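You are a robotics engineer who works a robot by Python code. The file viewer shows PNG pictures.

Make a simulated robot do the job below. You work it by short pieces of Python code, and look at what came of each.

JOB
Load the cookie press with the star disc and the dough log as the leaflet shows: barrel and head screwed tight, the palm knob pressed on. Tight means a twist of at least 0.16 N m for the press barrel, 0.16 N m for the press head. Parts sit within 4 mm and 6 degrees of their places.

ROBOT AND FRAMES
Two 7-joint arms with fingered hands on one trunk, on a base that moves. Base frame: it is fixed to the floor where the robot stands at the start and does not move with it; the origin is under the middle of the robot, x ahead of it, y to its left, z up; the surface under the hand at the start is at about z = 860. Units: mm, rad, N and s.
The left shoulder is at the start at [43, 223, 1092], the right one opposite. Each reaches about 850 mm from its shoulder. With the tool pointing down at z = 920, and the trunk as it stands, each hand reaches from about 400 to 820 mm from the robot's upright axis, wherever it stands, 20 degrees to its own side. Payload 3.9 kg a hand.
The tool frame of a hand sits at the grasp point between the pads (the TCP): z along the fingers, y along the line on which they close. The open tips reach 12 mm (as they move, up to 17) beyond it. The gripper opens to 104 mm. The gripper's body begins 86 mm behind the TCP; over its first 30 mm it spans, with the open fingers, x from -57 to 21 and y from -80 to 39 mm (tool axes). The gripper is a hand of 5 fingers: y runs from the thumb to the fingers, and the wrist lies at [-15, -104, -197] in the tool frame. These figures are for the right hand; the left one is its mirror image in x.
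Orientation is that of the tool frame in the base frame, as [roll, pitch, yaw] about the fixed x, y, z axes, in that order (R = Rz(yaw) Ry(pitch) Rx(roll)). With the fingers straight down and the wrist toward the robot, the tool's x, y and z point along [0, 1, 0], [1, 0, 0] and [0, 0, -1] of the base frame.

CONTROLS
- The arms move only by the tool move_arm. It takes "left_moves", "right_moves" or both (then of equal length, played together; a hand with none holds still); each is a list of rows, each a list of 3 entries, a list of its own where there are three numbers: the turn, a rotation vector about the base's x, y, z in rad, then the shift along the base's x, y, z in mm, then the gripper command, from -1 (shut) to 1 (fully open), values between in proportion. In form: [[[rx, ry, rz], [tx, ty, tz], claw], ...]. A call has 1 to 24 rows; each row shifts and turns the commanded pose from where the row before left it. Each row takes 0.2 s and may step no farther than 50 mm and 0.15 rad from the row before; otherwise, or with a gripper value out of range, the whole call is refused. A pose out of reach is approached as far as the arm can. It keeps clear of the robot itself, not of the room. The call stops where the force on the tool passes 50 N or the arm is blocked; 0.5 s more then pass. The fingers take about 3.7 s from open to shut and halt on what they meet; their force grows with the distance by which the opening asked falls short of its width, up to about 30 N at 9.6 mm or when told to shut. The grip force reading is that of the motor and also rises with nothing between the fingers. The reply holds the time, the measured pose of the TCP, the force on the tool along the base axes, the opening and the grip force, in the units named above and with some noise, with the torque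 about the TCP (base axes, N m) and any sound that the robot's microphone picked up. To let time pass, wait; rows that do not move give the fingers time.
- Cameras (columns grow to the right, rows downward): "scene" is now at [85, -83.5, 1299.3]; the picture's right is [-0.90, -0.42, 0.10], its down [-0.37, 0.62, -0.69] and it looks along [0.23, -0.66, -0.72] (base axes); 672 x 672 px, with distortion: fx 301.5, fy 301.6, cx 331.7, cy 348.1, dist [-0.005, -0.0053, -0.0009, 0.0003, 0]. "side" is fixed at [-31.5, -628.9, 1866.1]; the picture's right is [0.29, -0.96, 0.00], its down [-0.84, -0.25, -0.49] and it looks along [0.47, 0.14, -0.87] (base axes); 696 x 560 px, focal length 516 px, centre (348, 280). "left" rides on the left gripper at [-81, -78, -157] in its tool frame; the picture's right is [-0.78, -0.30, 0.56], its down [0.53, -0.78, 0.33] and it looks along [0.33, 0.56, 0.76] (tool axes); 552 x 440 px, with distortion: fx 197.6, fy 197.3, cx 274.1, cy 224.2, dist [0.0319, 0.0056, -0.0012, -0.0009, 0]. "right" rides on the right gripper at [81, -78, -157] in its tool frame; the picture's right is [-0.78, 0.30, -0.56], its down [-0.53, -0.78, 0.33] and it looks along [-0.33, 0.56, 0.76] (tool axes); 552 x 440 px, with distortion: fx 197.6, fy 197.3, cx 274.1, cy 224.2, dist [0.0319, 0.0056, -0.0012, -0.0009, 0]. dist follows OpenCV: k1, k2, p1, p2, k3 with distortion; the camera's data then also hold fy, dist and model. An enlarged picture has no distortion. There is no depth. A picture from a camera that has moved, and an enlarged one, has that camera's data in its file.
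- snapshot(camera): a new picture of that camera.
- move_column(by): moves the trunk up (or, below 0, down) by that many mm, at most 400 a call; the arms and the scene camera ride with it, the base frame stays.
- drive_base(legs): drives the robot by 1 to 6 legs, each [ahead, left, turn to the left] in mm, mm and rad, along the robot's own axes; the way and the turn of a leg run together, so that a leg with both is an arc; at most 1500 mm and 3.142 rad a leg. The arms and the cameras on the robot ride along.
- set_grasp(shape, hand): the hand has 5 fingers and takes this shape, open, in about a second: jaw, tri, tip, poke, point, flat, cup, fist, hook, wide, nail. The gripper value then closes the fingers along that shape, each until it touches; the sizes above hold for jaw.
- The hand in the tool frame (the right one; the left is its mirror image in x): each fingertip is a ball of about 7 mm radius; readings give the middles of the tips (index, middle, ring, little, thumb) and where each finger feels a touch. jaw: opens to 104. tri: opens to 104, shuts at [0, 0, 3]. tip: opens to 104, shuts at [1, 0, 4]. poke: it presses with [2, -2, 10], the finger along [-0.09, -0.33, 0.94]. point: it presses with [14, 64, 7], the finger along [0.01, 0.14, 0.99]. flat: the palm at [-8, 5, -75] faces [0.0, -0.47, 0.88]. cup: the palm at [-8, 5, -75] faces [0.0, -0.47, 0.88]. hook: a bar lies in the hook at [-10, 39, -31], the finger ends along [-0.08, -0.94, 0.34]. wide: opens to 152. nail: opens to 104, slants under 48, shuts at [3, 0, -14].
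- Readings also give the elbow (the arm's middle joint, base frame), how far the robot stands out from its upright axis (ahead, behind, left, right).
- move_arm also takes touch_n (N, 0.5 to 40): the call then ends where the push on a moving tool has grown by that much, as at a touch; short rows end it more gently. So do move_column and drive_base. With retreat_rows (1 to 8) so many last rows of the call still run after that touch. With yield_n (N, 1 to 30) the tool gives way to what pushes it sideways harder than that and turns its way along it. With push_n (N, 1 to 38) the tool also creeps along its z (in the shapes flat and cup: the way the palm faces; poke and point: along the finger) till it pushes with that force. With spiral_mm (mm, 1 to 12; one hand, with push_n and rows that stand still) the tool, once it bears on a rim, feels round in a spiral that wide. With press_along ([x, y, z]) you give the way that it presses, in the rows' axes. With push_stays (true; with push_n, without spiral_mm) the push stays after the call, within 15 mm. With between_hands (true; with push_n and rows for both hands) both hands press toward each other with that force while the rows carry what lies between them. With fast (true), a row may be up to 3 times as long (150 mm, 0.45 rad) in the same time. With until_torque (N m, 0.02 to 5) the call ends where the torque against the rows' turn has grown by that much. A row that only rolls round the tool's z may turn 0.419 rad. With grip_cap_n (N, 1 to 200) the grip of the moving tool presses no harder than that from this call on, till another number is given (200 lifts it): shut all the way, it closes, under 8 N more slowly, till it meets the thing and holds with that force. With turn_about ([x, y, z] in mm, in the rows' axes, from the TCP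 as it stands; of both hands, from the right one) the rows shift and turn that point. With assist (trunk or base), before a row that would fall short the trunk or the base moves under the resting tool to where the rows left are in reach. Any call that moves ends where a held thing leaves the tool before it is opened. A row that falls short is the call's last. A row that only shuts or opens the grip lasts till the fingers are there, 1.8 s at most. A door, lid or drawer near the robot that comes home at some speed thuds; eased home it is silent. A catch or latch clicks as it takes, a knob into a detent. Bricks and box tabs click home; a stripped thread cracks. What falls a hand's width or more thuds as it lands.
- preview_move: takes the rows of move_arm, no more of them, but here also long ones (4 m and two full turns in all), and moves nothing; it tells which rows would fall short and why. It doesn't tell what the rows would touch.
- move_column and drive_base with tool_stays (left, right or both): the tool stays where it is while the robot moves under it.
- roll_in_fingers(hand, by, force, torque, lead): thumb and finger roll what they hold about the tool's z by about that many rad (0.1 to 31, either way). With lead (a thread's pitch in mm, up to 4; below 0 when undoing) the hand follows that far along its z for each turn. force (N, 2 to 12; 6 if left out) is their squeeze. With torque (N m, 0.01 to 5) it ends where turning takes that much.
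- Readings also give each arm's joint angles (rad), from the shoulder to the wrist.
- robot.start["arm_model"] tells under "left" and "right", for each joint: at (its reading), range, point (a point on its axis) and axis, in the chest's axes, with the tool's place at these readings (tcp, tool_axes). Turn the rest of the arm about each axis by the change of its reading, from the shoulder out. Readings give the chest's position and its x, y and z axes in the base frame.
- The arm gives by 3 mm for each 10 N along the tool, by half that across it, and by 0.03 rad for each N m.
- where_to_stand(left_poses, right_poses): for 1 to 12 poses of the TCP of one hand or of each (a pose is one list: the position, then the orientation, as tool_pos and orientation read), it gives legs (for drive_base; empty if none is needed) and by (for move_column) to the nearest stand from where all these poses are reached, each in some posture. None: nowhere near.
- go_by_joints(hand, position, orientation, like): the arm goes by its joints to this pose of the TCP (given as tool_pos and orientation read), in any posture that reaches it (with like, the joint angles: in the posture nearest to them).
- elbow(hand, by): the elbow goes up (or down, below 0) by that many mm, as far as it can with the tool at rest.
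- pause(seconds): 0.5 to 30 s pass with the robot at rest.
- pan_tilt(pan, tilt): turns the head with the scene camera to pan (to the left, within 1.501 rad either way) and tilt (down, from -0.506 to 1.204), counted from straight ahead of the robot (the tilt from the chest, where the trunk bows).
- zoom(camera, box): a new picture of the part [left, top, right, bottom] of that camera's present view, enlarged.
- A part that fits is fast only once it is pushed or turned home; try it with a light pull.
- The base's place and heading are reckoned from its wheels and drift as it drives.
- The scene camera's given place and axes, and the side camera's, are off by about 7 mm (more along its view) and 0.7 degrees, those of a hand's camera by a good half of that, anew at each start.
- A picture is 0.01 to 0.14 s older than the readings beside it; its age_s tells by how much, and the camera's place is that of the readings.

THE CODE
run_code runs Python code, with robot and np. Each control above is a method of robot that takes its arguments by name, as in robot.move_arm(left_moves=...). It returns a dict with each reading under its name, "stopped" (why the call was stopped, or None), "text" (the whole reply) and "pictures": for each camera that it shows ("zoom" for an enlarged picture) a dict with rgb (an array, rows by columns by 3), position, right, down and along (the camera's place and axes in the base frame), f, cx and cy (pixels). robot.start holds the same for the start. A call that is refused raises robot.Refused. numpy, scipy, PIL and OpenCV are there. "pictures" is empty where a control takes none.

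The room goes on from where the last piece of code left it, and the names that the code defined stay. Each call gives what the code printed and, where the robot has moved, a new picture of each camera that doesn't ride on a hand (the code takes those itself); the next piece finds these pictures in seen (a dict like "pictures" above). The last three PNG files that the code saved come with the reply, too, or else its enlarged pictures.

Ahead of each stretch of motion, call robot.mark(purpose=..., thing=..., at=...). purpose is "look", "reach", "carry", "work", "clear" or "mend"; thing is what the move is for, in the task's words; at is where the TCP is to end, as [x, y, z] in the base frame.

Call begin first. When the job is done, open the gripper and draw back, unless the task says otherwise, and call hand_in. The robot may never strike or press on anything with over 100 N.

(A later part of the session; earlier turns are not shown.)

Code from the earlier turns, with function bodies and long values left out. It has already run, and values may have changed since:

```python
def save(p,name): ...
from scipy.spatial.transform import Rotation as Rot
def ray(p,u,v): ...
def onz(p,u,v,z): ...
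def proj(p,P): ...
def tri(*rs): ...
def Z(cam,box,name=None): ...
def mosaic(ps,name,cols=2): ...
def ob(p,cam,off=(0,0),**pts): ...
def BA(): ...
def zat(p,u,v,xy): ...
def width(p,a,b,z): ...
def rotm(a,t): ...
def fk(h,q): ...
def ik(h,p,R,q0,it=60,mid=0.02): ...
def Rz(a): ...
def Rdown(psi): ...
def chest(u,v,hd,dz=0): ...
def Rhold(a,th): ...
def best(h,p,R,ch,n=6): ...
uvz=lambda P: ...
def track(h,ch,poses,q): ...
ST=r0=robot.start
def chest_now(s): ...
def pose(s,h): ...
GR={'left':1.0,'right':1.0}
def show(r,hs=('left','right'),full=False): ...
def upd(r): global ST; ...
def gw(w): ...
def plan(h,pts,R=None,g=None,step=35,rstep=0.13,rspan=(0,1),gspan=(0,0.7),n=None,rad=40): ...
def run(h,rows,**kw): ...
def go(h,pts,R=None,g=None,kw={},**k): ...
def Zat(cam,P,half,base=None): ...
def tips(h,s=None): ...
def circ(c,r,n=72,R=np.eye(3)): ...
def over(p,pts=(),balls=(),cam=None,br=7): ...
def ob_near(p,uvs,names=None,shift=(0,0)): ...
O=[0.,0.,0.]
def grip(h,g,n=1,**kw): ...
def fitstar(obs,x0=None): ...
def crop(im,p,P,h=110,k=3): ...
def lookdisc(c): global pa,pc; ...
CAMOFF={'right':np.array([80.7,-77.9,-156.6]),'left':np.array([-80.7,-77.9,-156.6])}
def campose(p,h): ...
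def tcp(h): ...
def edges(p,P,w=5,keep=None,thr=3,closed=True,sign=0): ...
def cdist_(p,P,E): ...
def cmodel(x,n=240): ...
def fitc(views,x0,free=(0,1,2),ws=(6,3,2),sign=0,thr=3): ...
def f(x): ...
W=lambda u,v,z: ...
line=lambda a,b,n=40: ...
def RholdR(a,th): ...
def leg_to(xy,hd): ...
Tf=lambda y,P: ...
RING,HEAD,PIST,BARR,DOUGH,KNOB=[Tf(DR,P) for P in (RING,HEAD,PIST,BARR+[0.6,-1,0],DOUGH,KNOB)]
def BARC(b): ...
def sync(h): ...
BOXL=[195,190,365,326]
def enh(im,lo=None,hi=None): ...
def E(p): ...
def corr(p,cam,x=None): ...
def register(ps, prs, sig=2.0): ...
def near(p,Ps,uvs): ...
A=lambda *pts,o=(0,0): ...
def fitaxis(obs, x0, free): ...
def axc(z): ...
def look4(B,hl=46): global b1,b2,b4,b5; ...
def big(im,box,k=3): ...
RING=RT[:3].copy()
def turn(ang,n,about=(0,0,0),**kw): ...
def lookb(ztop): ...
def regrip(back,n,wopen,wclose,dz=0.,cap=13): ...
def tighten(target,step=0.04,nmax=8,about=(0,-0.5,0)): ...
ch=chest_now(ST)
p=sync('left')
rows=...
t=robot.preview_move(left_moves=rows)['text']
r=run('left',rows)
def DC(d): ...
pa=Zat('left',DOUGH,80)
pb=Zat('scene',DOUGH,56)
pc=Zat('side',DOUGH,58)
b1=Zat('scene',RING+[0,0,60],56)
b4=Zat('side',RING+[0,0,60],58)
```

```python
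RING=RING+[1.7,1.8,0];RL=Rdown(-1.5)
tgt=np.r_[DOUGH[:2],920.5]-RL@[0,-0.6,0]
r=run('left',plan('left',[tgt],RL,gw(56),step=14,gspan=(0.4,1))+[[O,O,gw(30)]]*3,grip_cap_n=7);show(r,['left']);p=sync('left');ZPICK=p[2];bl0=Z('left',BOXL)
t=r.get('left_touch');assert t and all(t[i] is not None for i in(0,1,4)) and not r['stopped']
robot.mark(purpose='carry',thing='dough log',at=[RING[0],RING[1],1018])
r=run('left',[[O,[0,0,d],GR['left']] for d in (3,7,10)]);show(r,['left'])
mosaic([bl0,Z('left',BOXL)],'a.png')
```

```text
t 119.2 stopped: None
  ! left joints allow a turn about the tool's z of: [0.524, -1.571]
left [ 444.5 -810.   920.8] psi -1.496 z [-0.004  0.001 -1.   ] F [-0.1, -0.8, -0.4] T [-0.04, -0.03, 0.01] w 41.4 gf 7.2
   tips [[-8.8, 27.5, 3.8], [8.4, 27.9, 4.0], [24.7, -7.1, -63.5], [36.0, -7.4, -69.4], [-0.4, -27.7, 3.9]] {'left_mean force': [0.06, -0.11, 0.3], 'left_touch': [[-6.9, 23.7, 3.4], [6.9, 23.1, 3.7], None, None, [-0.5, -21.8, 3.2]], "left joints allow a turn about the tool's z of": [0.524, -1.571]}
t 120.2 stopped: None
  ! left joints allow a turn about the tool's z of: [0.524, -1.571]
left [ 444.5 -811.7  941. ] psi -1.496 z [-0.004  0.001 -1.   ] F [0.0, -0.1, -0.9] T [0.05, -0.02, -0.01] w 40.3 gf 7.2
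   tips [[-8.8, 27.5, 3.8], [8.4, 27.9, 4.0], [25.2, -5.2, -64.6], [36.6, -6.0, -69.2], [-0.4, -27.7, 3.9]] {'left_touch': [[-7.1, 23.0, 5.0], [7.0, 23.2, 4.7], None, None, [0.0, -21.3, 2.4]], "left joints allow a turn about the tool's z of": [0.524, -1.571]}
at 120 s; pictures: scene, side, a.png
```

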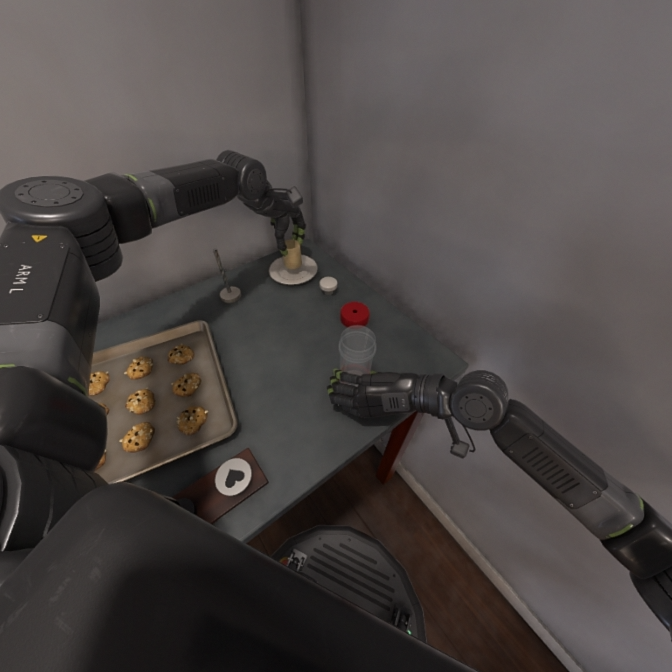

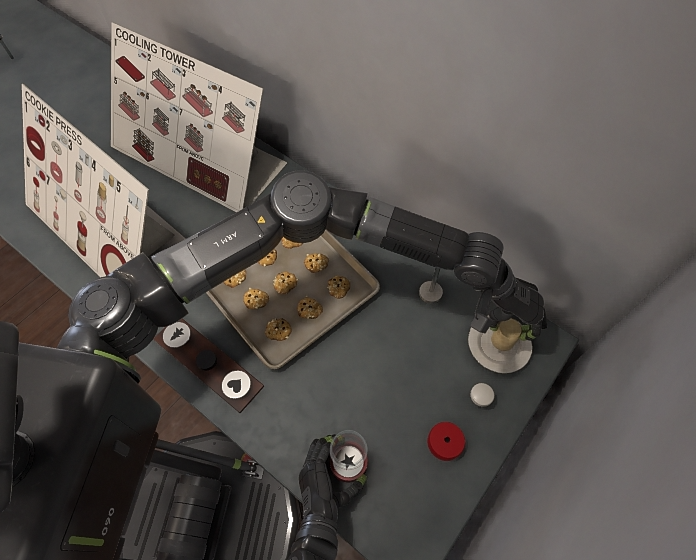

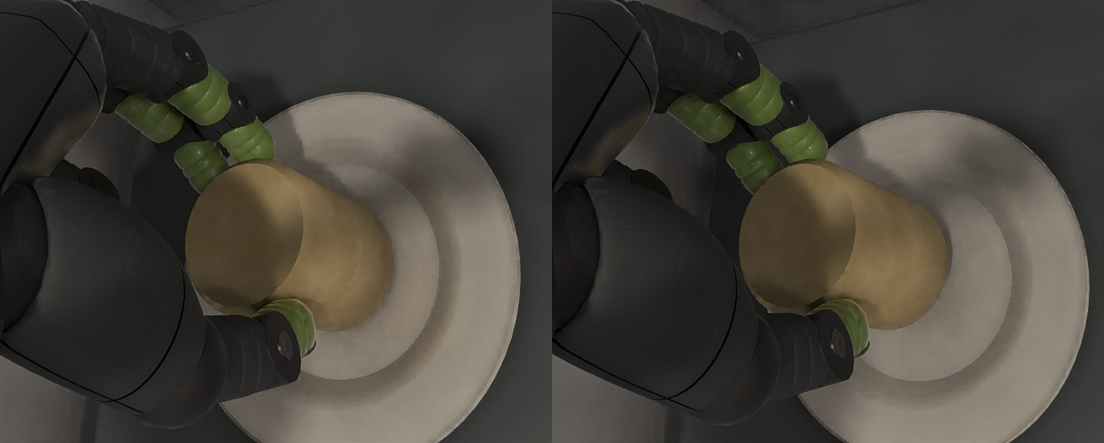

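```python
p=sync('left');a=np.r_[RING[:2],0]+[-1.2,-0.3,0]
rows=plan('left',[p+[-25,18,45],a+[95,-70,1088],a+[0,0,1088],a+[0,0,1070]],Rdown(-1.3),step=36,rad=30);t=robot.preview_move(left_moves=rows)['text'];print(t);assert t.startswith('every')
r=run('left',rows);show(r,['left']);p=sync('left')
Dp=np.r_[RING[:2],p[2]-ZPICK+926];BT=np.r_[RING[:2],1005]
pa=Z('left',BOXL);pa['cam']='left';pb=Zat('scene',BT+[0,0,20],56);pc=Zat('side',BT,58)
mosaic([over(q,DC(Dp)+[circ(BT,27.85)]) for q in (pa,pc,pb)],'a.png')
```

```text
every row is in reach
left fingertips at the last pose, as now bent (base frame): [[128.0, -607.0, 1068.0], [145.0, -602.0, 1068.0], [152.0, -566.0, 1137.0], [163.0, -562.0, 1142.0], [122.0, -550.0, 1069.0]]
t 123.8 stopped: None
  ! left joints allow a turn about the tool's z of: [4.363, -2.094]
left [ 129.2 -577.6 1071.7] psi -1.307 z [-0.002 -0.002 -1.   ] F [-0.4, 0.0, -0.5] T [0.0, -0.01, 0.01] w 40.5 gf 7.1
   tips [[-8.1, 27.1, 4.2], [8.4, 27.9, 4.0], [25.3, -4.4, -66.0], [36.6, -6.0, -69.2], [-0.4, -28.3, 3.0]] {'left_touch': [[-6.4, 21.9, 3.6], [6.2, 23.0, 4.5], None, None, [0.1, -23.6, 2.3]], "left joints allow a turn about the tool's z of": [4.363, -2.094]}
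at 124 s; pictures: scene, side, a.png
```

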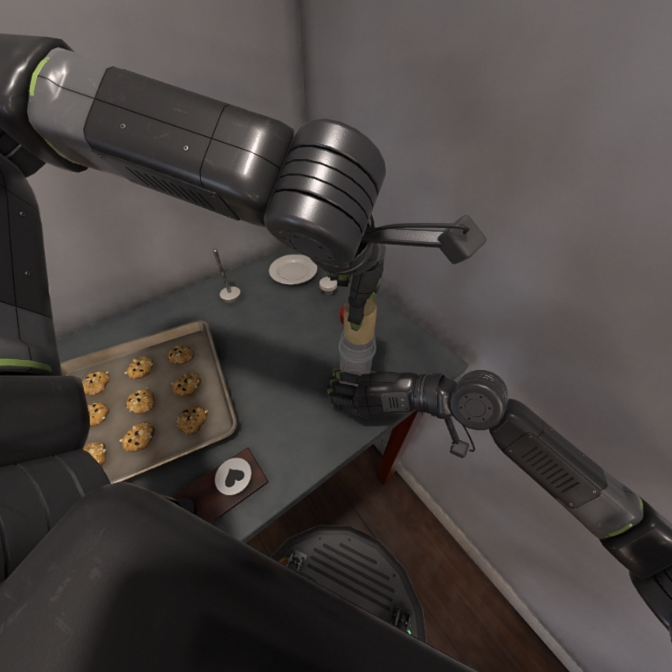

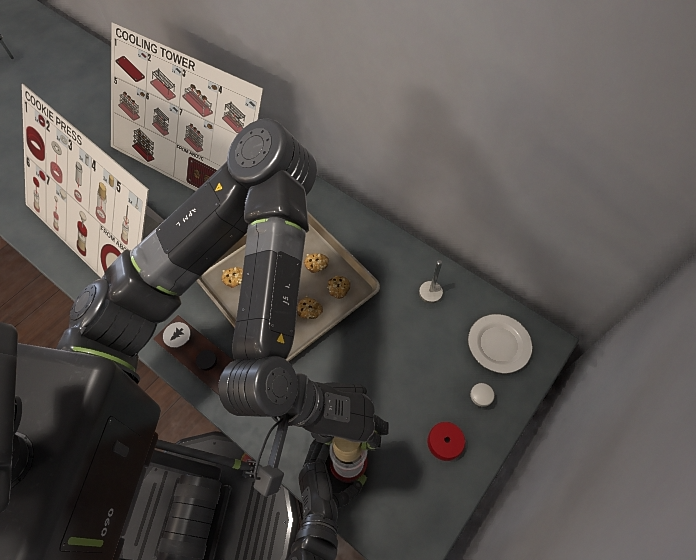

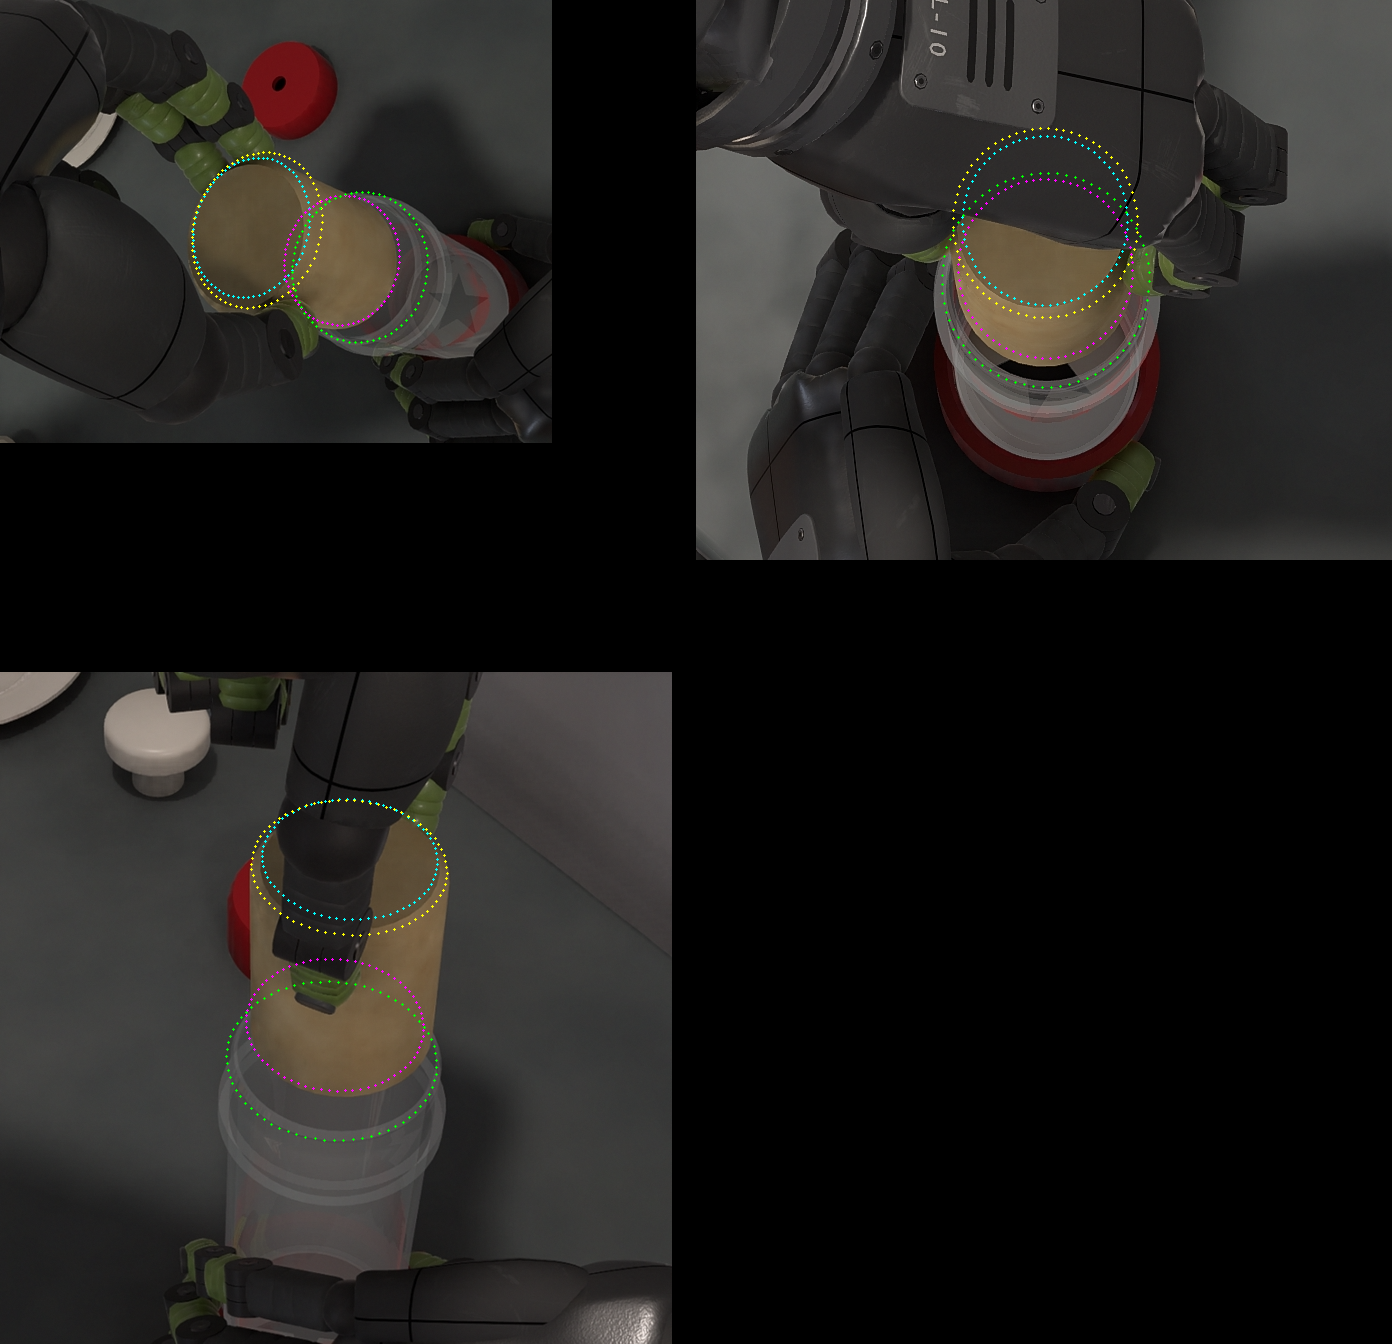

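```python
g=GR['left']
r=run('left',[[O,[1.0,0.1,-2],g],[O,[0.6,0.1,-4],g]]+[[O,[0,0,-5],g]]*8+[[O,[0,0,-3],g]]*2,touch_n=3);show(r);p=sync('left');print(p)
if p[2]<1024:
    r=run('left',[[O,O,gw(60)]]*2);show(r)
pa=Z('left',BOXL);pb=Zat('scene',BT+[0,0,-50],56);pc=Zat('side',BT,58);pd=Zat('right',RING+[0,0,30],90)
mosaic([pa,pc,pd,pb],'a.png')
```

```text
t 126.6 stopped: None
  ! left joints allow a turn about the tool's z of: [4.363, -1.92]
left [ 129.4 -578.1 1019.6] psi -1.297 z [-0.003 -0.    -1.   ] F [-0.2, 0.2, -0.7] T [0.0, -0.01, -0.03] w 40.3 gf 7.1
   tips [[-8.1, 27.1, 4.2], [8.4, 27.9, 4.0], [25.3, -4.4, -66.0], [36.6, -6.0, -69.2], [-0.4, -28.3, 3.0]] {'left_touch': [[-5.9, 21.5, 4.3], [6.5, 22.9, 4.4], None, None, [-0.3, -23.8, 2.9]], "left joints allow a turn about the tool's z of": [4.363, -1.92]}
right [ 127.5 -578.3  878.4] psi 0.999 z [ 0.72  -0.464 -0.517] F [0.1, 0.1, -0.4] T [0.0, 0.02, 0.0] w 60.2 gf 15.0
   tips [[6.0, 39.2, 2.9], [-10.0, 39.1, 3.1], [-27.1, 32.1, -0.5], [-42.9, 35.3, -11.6], [0.2, -38.5, 3.4]] {'right_touch': [[5.9, 34.6, 4.2], [-10.0, 33.3, 3.3], [-26.3, 27.8, -2.8], None, [0.0, -33.4, 3.0]]}
[ 130.267 -578.229 1019.844]
t 129.0 stopped: None
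  ! left joints allow a turn about the tool's z of: [4.363, -1.92]
  ! heard: thud
left [ 131.4 -577.8 1019.1] psi -1.297 z [-0.003 -0.    -1.   ] F [-0.4, -0.1, -0.8] T [0.0, 0.01, 0.03] w 61.1 gf 0.0
   tips [[-8.5, 36.8, 4.4], [9.2, 36.6, 4.7], [24.9, -7.1, -55.5], [35.9, -9.1, -61.5], [0.0, -37.7, 3.0]] {'left_mean force': [-0.1, -0.03, -0.38], "left joints allow a turn about the tool's z of": [4.363, -1.92]}
right [ 127.5 -578.3  878.4] psi 0.999 z [ 0.72  -0.464 -0.517] F [0.0, -0.7, 0.0] T [0.01, 0.03, 0.04] w 60.2 gf 15.1
   tips [[5.1, 39.1, 3.7], [-10.0, 39.1, 3.1], [-27.1, 32.1, -0.5], [-42.9, 35.3, -11.6], [0.2, -38.5, 3.4]] {'right_mean force': [0.06, 0.08, 0.04], 'right_touch': [[6.0, 34.5, 3.9], [-9.4, 34.2, 4.4], [-26.6, 26.8, -1.6], None, [0.1, -32.2, 2.6]]}
at 129 s; pictures: scene, side, a.png
```

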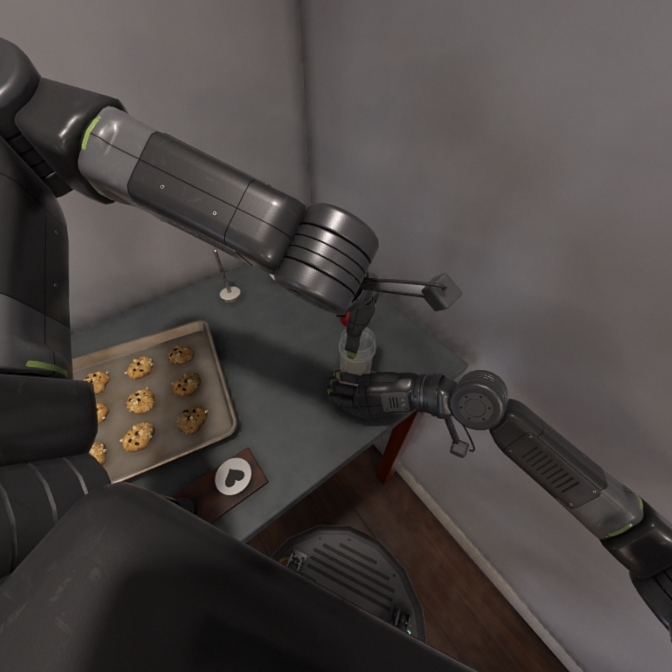

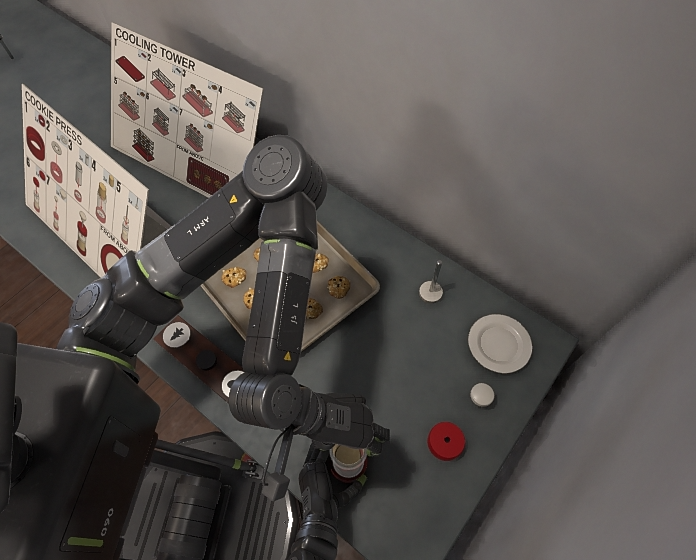

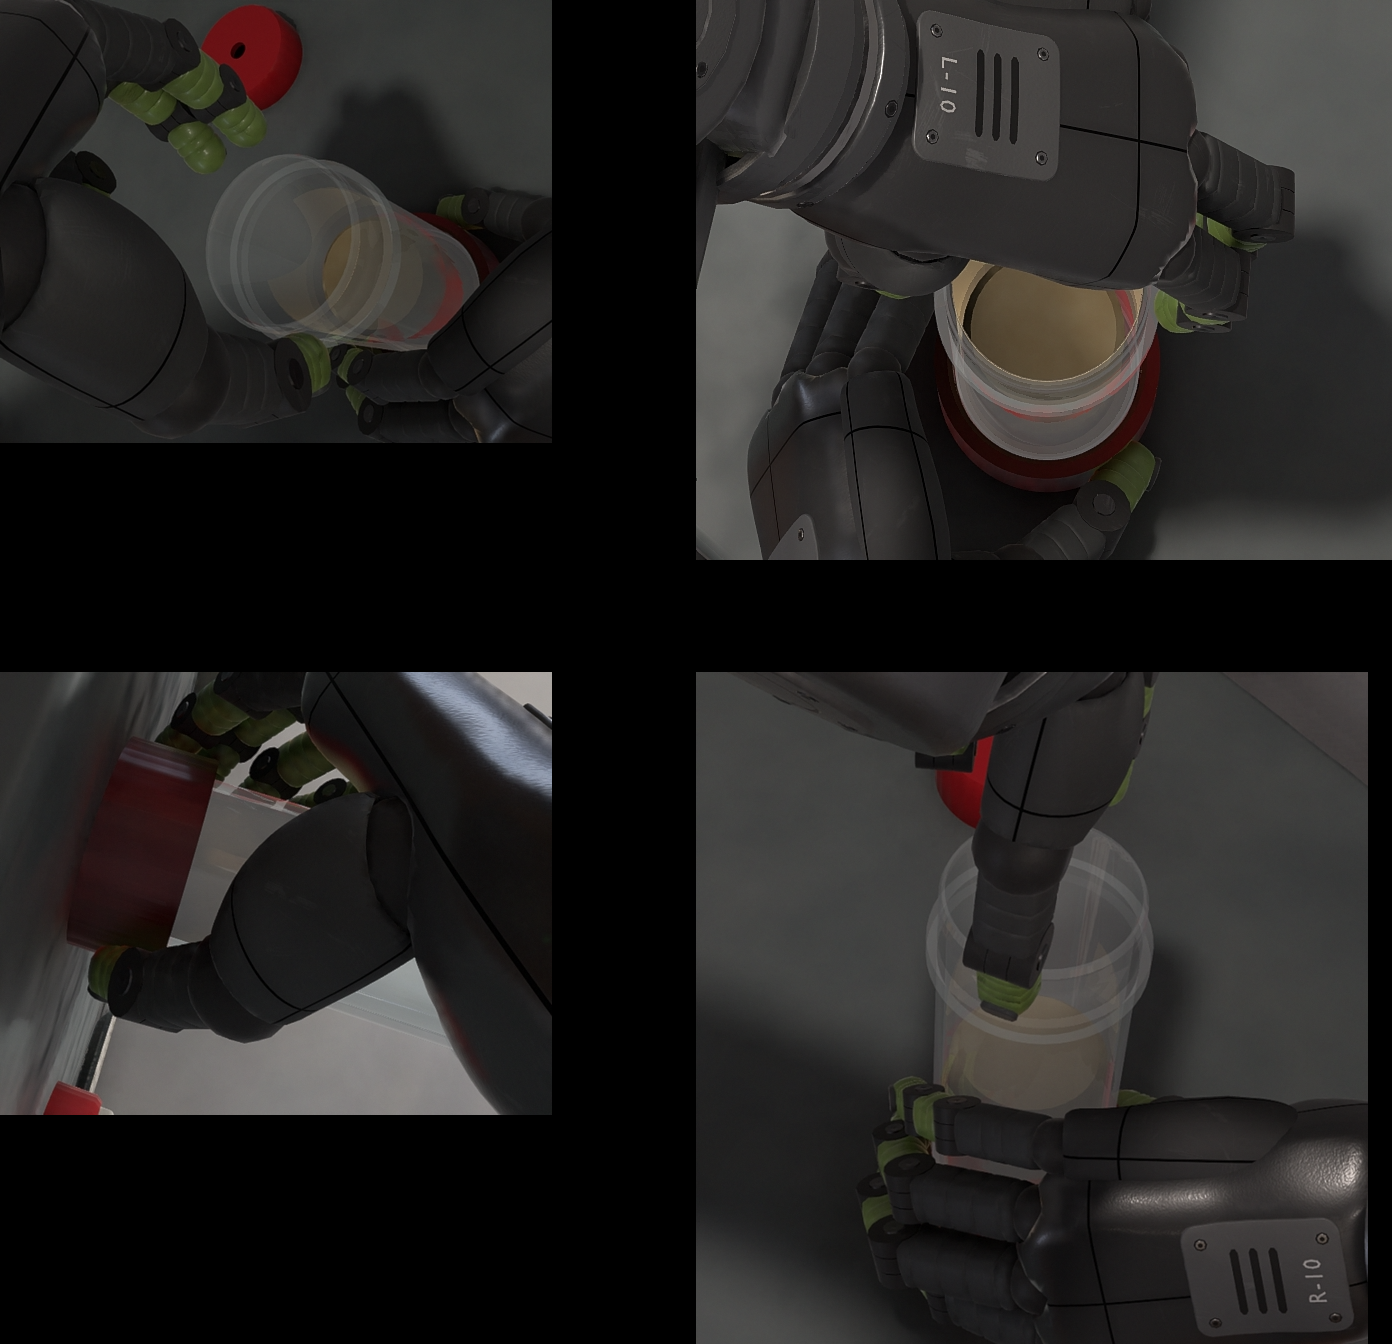

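```python
ROD=PIST+[0,0,122]
robot.mark(purpose='reach',thing='piston',at=[ROD[0],ROD[1],984])
p=sync('left')
rows=plan('left',[p+[10,-2,30],[ROD[0]-15,ROD[1],1048],[ROD[0],ROD[1],1018]],Rdown(-1.3),gw(36),step=42,rad=25)
t=robot.preview_move(left_moves=rows)['text'];print(t);assert t.startswith('every')
r=run('left',rows);show(r,['left'],True);print(sync('left'))
def PC(d): return [circ(d,25),circ(d-[0,0,12],25),circ(d+[0,0,121],5,16)]
pa=Zat('left',ROD-[0,0,25],80);pb=Zat('scene',ROD-[0,0,40],56);pc=Zat('side',ROD-[0,0,40],58)
b4=Zat('side',BT,58);b1=Zat('scene',RING+[0,0,60],56)
mosaic([over(q,PC(PIST),tips('left')[[0,1,4]]) for q in (pa,pc,pb)]+[over(b1,[circ(BT,27.85),circ(np.r_[RING[:2],938],20.5)])],'a.png')
```

```text
every row is in reach
left fingertips at the last pose, as now bent (base frame): [[522.0, -685.0, 1015.0], [539.0, -681.0, 1016.0], [543.0, -634.0, 1075.0], [553.0, -630.0, 1082.0], [511.0, -611.0, 1016.0]]
t 132.6 stopped: None
  ! left joints allow a turn about the tool's z of: [1.571, -2.618]
left [ 521.5 -648.4 1019.6] psi -1.298 z [ 0.003 -0.001 -1.   ] F [0.3, -0.6, -0.5] T [0.02, 0.01, 0.02] w 36.7 gf 0.1
   tips [[-10.0, 24.9, 4.3], [9.3, 25.4, 3.9], [24.9, -7.1, -55.5], [35.9, -9.1, -61.5], [-0.6, -25.3, 3.2]] {"left joints allow a turn about the tool's z of": [1.571, -2.618]}
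   q [2.147, 1.344, -2.053, 1.569, 1.445, -1.004, 0.394] elbow uvz [ 556.  -43. 1204.] chest [-45.8, -193.6, 1168.7]
[ 521.309 -648.222 1019.061]
at 133 s; pictures: scene, side, a.png
```

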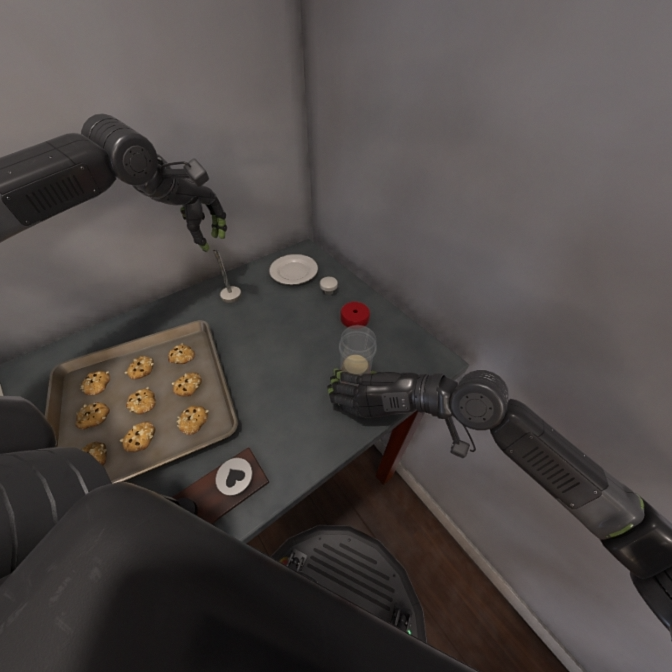

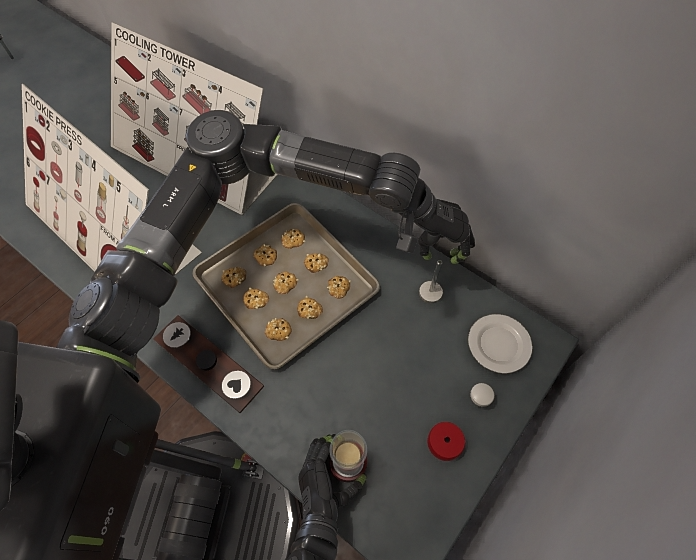

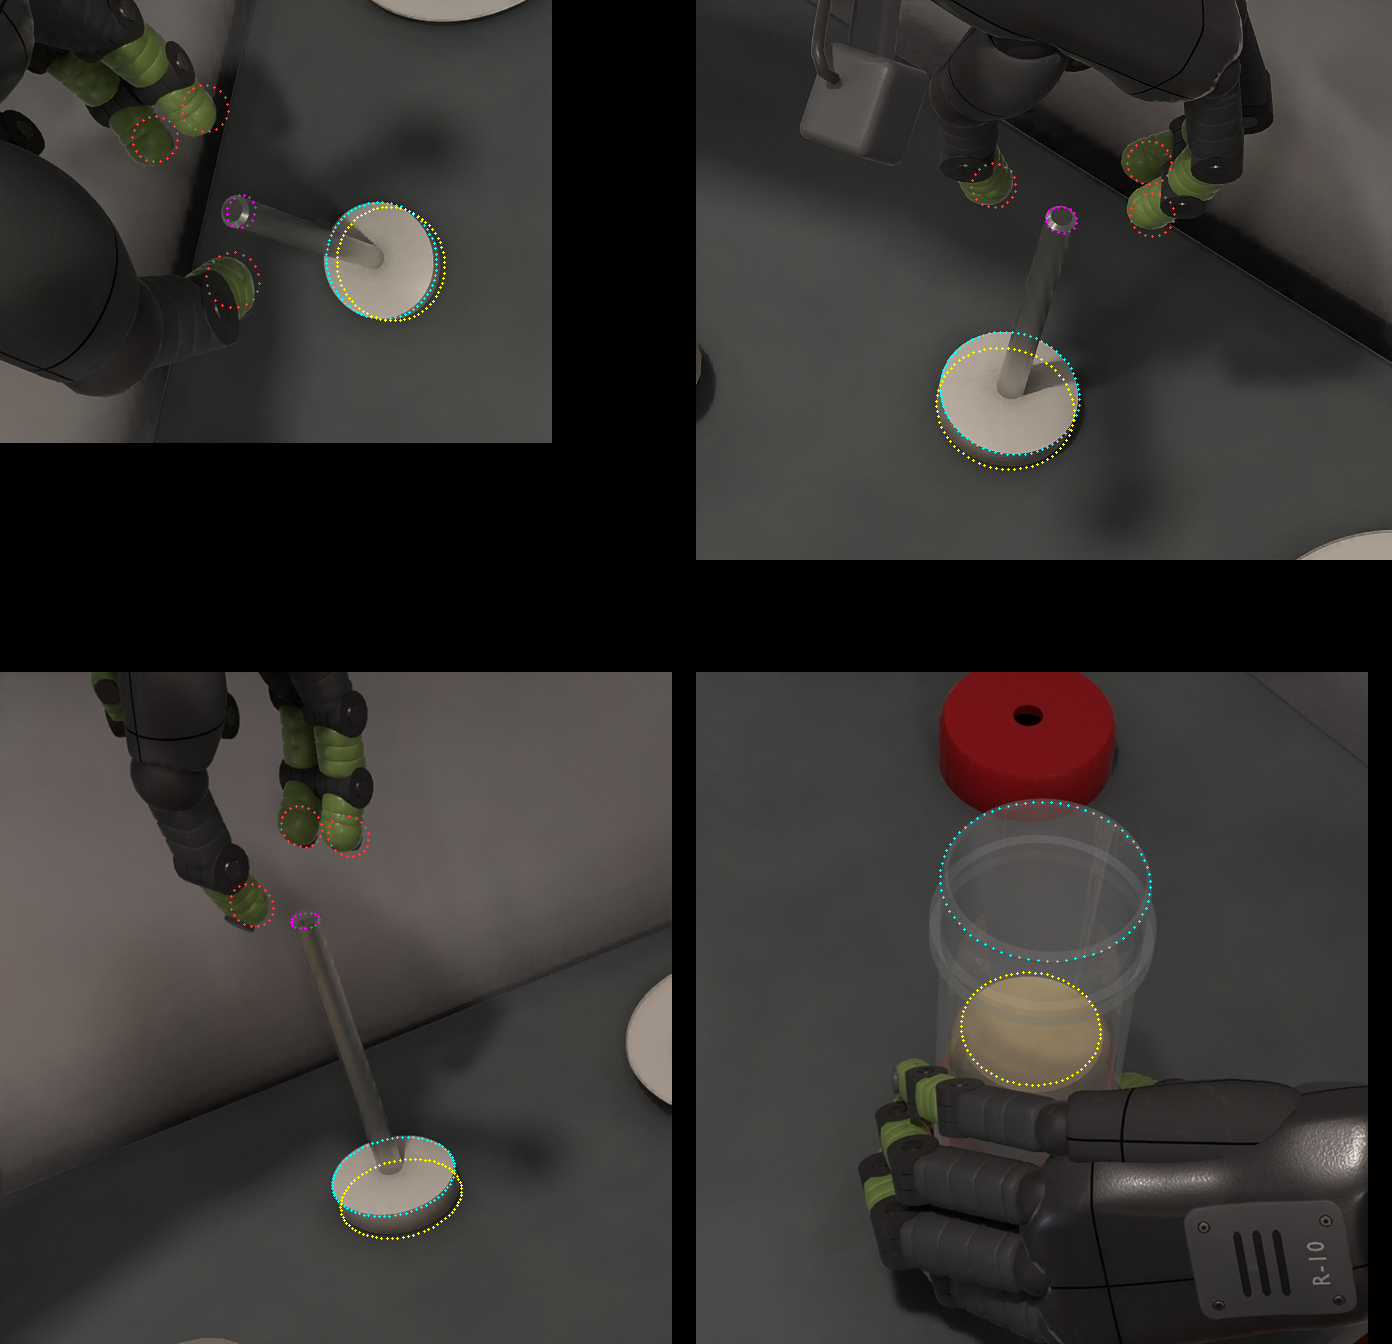

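```python
RL=Rdown(-1.3);tgt=np.r_[ROD[:2],983.]-RL@[0.6,1.8,0]
r=run('left',plan('left',[tgt],RL,gw(22),step=14,gspan=(0.4,1))+[[O,O,-1.]]*3,grip_cap_n=8);show(r,['left']);p=sync('left');ZPICK=p[2];bl0=Z('left',BOXL)
t=r.get('left_touch')
if t and all(t[i] is not None for i in(0,1,4)) and not r['stopped']:
    robot.mark(purpose='carry',thing='piston',at=[RING[0],RING[1],1060])
    r=run('left',[[O,[0,0,d],GR['left']] for d in (3,6,8)]);show(r,['left']);p=sync('left')
pb=Zat('scene',ROD-[0,0,40],56);pc=Zat('side',ROD-[0,0,40],58)
mosaic([bl0,Z('left',BOXL)]+[over(q,PC(PIST+[0,0,p[2]-ZPICK])) for q in (pb,pc)],'a.png')
```

```text
t 136.0 stopped: None
  ! left joints allow a turn about the tool's z of: [1.571, -2.618]
left [ 519.3 -645.8  981.4] psi -1.306 z [ 0.001 -0.    -1.   ] F [0.0, 0.3, -0.2] T [0.0, 0.03, 0.01] w 1.6 gf 5.6
   tips [[-8.3, 5.5, 3.5], [7.9, 7.0, 3.9], [25.8, -6.6, -61.5], [36.4, -7.8, -68.5], [-0.9, -10.3, 2.7]] {'left_mean force': [-0.18, -0.06, -0.08], 'left_touch': [[-3.7, 3.0, 4.4], [4.9, 3.6, 4.3], None, None, [0.3, -4.2, 2.4]], "left joints allow a turn about the tool's z of": [1.571, -2.618]}
t 137.1 stopped: None
  ! left joints allow a turn about the tool's z of: [1.571, -2.618]
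left [ 519.8 -646.1  999.4] psi -1.306 z [ 0.001 -0.    -1.   ] F [-0.2, -1.0, -1.1] T [0.0, -0.01, -0.01] w 1.6 gf 7.8
   tips [[-8.3, 5.5, 3.5], [7.9, 7.0, 3.9], [24.6, -4.9, -65.5], [37.2, -5.8, -70.2], [0.0, -10.2, 2.8]] {'left_touch': [[-2.4, 3.6, 4.3], [5.8, 4.4, 3.7], None, None, [0.2, -5.0, 3.3]], "left joints allow a turn about the tool's z of": [1.571, -2.618]}
at 137 s; pictures: scene, side, a.png
```

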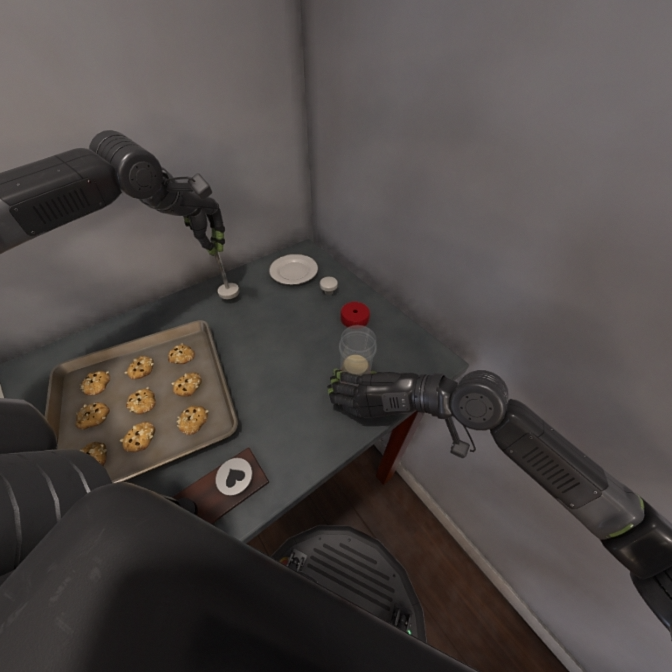

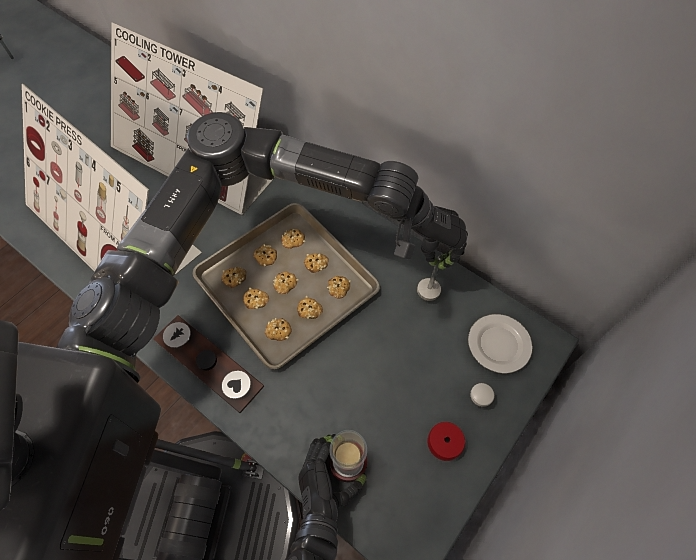

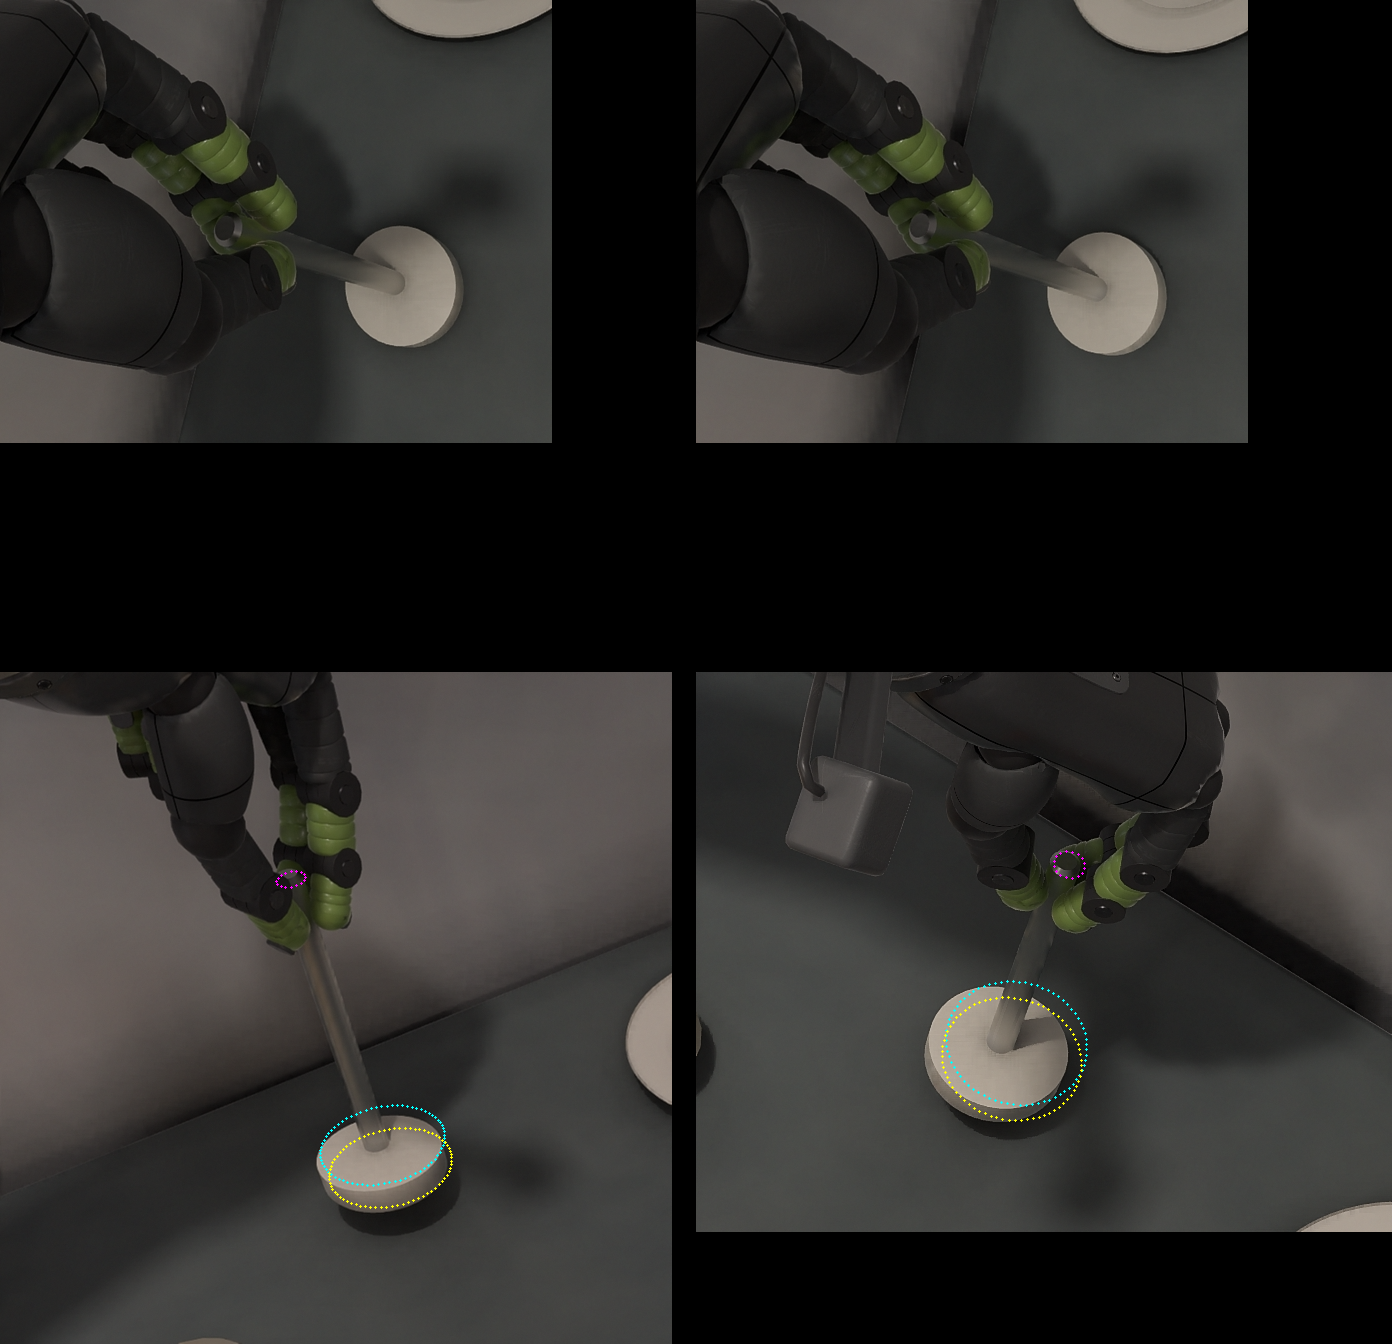

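```python
cb,cc=corr(pb,'scene'),corr(pc,'side')
top,e1=tri(ray(cb,290,875-672),ray(cc,1066-696,863-672));bot,e2=tri(ray(cb,379,1153-672),ray(cc,998-696,1047-672));print(top,bot,e1,e2)
ax=(top-bot)/np.linalg.norm(top-bot);p,R=pose(ST,'left');Rc=Rot.from_rotvec(np.cross(ax,[0,0,1])).as_matrix();print(ax)
rel=Rc@(bot-ax*12-p);print(rel)
a=np.r_[RING[:2],1013]-rel+[-0.8,0,0]
rows=plan('left',[p+[-30,5,35],a+[100,-15,16],a+[0,0,16],a],Rc@R,step=32,rad=30);t=robot.preview_move(left_moves=rows)['text'];print(t);assert t.startswith('every')
r=run('left',rows);show(r,['left']);p=sync('left')
def lookp(zb):
    global pa,pb,pc
    pa=Zat('left',BT+[0,0,10],46);pb=Zat('scene',BT+[0,0,45],56);pc=Zat('side',BT,58)
    mosaic([over(q,PC(np.r_[RING[:2],zb+12])+[circ(BT,27.85)]) for q in (pa,pc,pb)]+[Z('left',BOXL)],'a.png')
lookp(1013)
```

```text
[ 519.949 -646.901 1013.358] [ 517.141 -642.075  891.031] [np.float64(0.14930252442414446), np.float64(0.14930252442395509)] [np.float64(0.13064868619691952), np.float64(0.1306486861968401)]
[ 0.023 -0.039  0.999]
[   0.511   -0.539 -119.774]
every row is in reach
left fingertips at the last pose, as now bent (base frame): [[125.0, -585.0, 1131.0], [141.0, -581.0, 1131.0], [152.0, -563.0, 1200.0], [163.0, -559.0, 1205.0], [128.0, -567.0, 1131.0]]
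t 142.1 stopped: None
  ! left joints allow a turn about the tool's z of: [4.189, -2.094]
left [ 132.  -576.2 1135.6] psi -1.301 z [ 0.02  -0.041 -0.999] F [-0.5, -0.1, -1.1] T [0.01, 0.0, -0.02] w 1.9 gf 7.9
   tips [[-8.8, 4.7, 1.9], [7.9, 7.0, 3.9], [24.6, -4.9, -65.5], [37.2, -5.8, -70.2], [-1.7, -9.1, 2.7]] {'left_touch': [[-4.3, 3.1, 3.1], [3.8, 4.1, 4.1], None, None, [-0.1, -2.9, 3.0]], "left joints allow a turn about the tool's z of": [4.189, -2.094]}
at 142 s; pictures: scene, side, a.png
```

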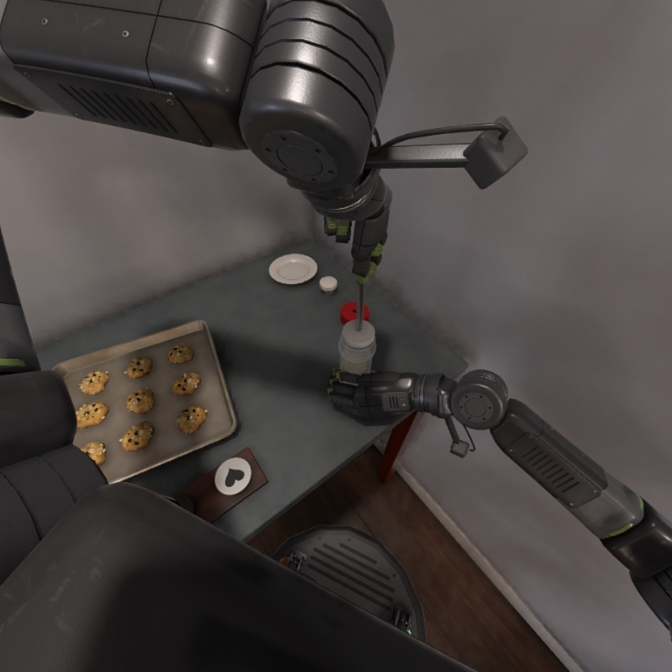

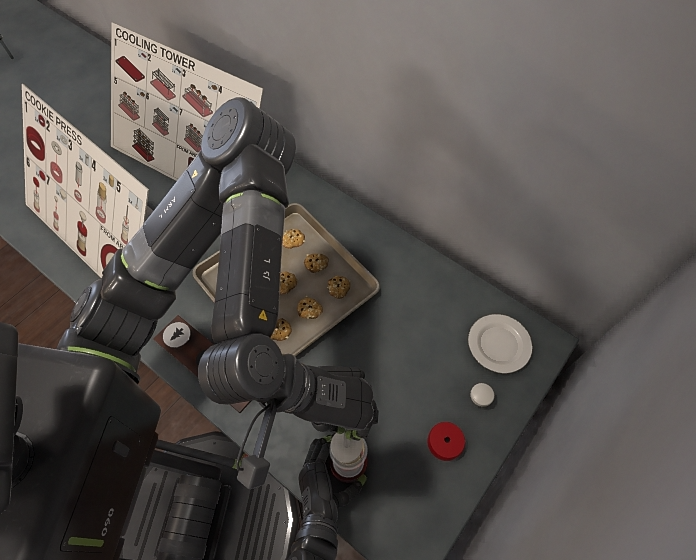

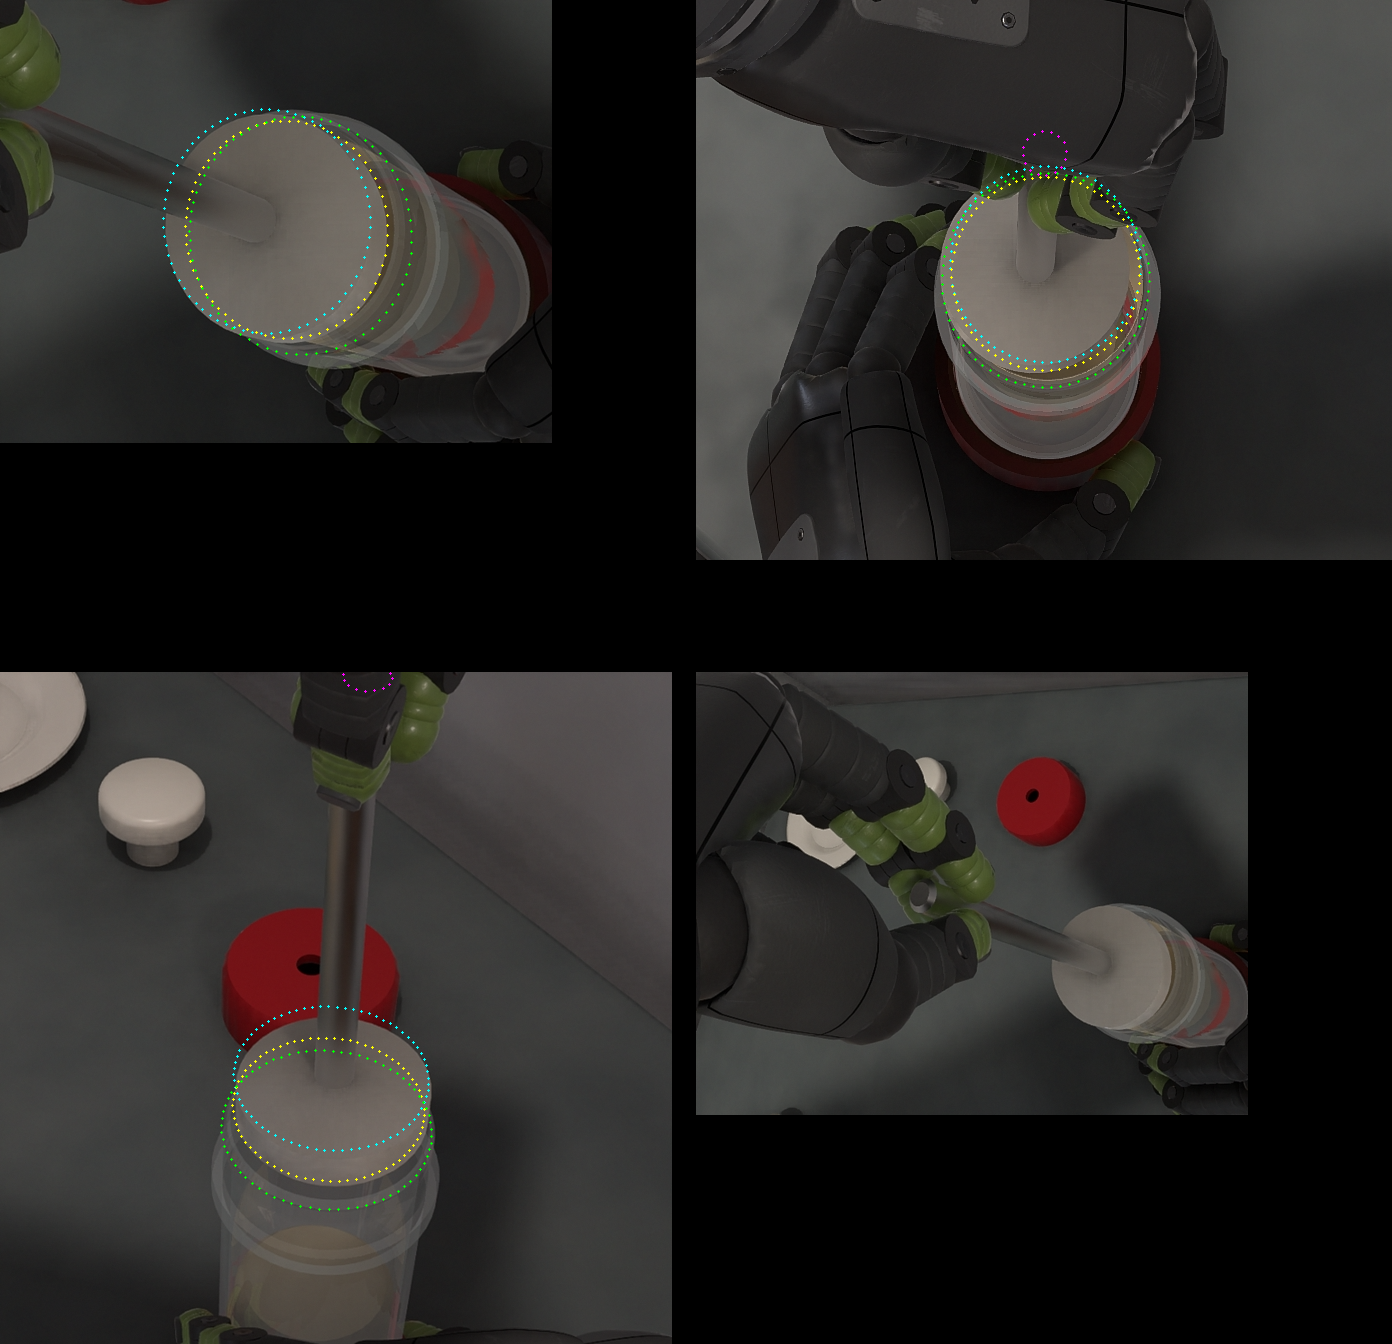

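```python
PTp=fitc([(pb,lambda u,v:v<425 and not 312<u<365),(pc,lambda u,v:v>245)],np.r_[RING[:2]+[-2.3,2],1024,0,0,25],(0,1,2,5),ws=(4,2,2),thr=1.5)
XB=fitaxis([(pb,0,A((222,1130),(434,1135),(330,1209),o=(0,672))),(pc,0,A((1046,388),o=(696,0))),(pc,1,A((935,295),(1161,295),o=(696,0))),(pb,1,A((211,1170),(439,1180),o=(0,672)))],np.r_[BT,0,0,0,27.85,-20,30.6],[0,1,2,8])
mosaic([big(over(q,[cmodel(PTp,60)]+axc(XB)),b) for q,b in ((pb,(200,330,450,620)),(pc,(220,170,480,440)))],'a.png');print(XB[:2]-PTp[:2])
```

```text
fit [ 128.49  -575.045 1024.515    0.       0.      25.223] n [55, 65] med 0.51
[ 130.635 -578.531 1004.49     0.       0.       0.      27.85   -20.      31.076] [-1.7 -0.5 -0.3  0.9  0.4  0.2  0.3 -1.4]
[ 2.144 -3.485]
at 142 s; pictures: a.png
```

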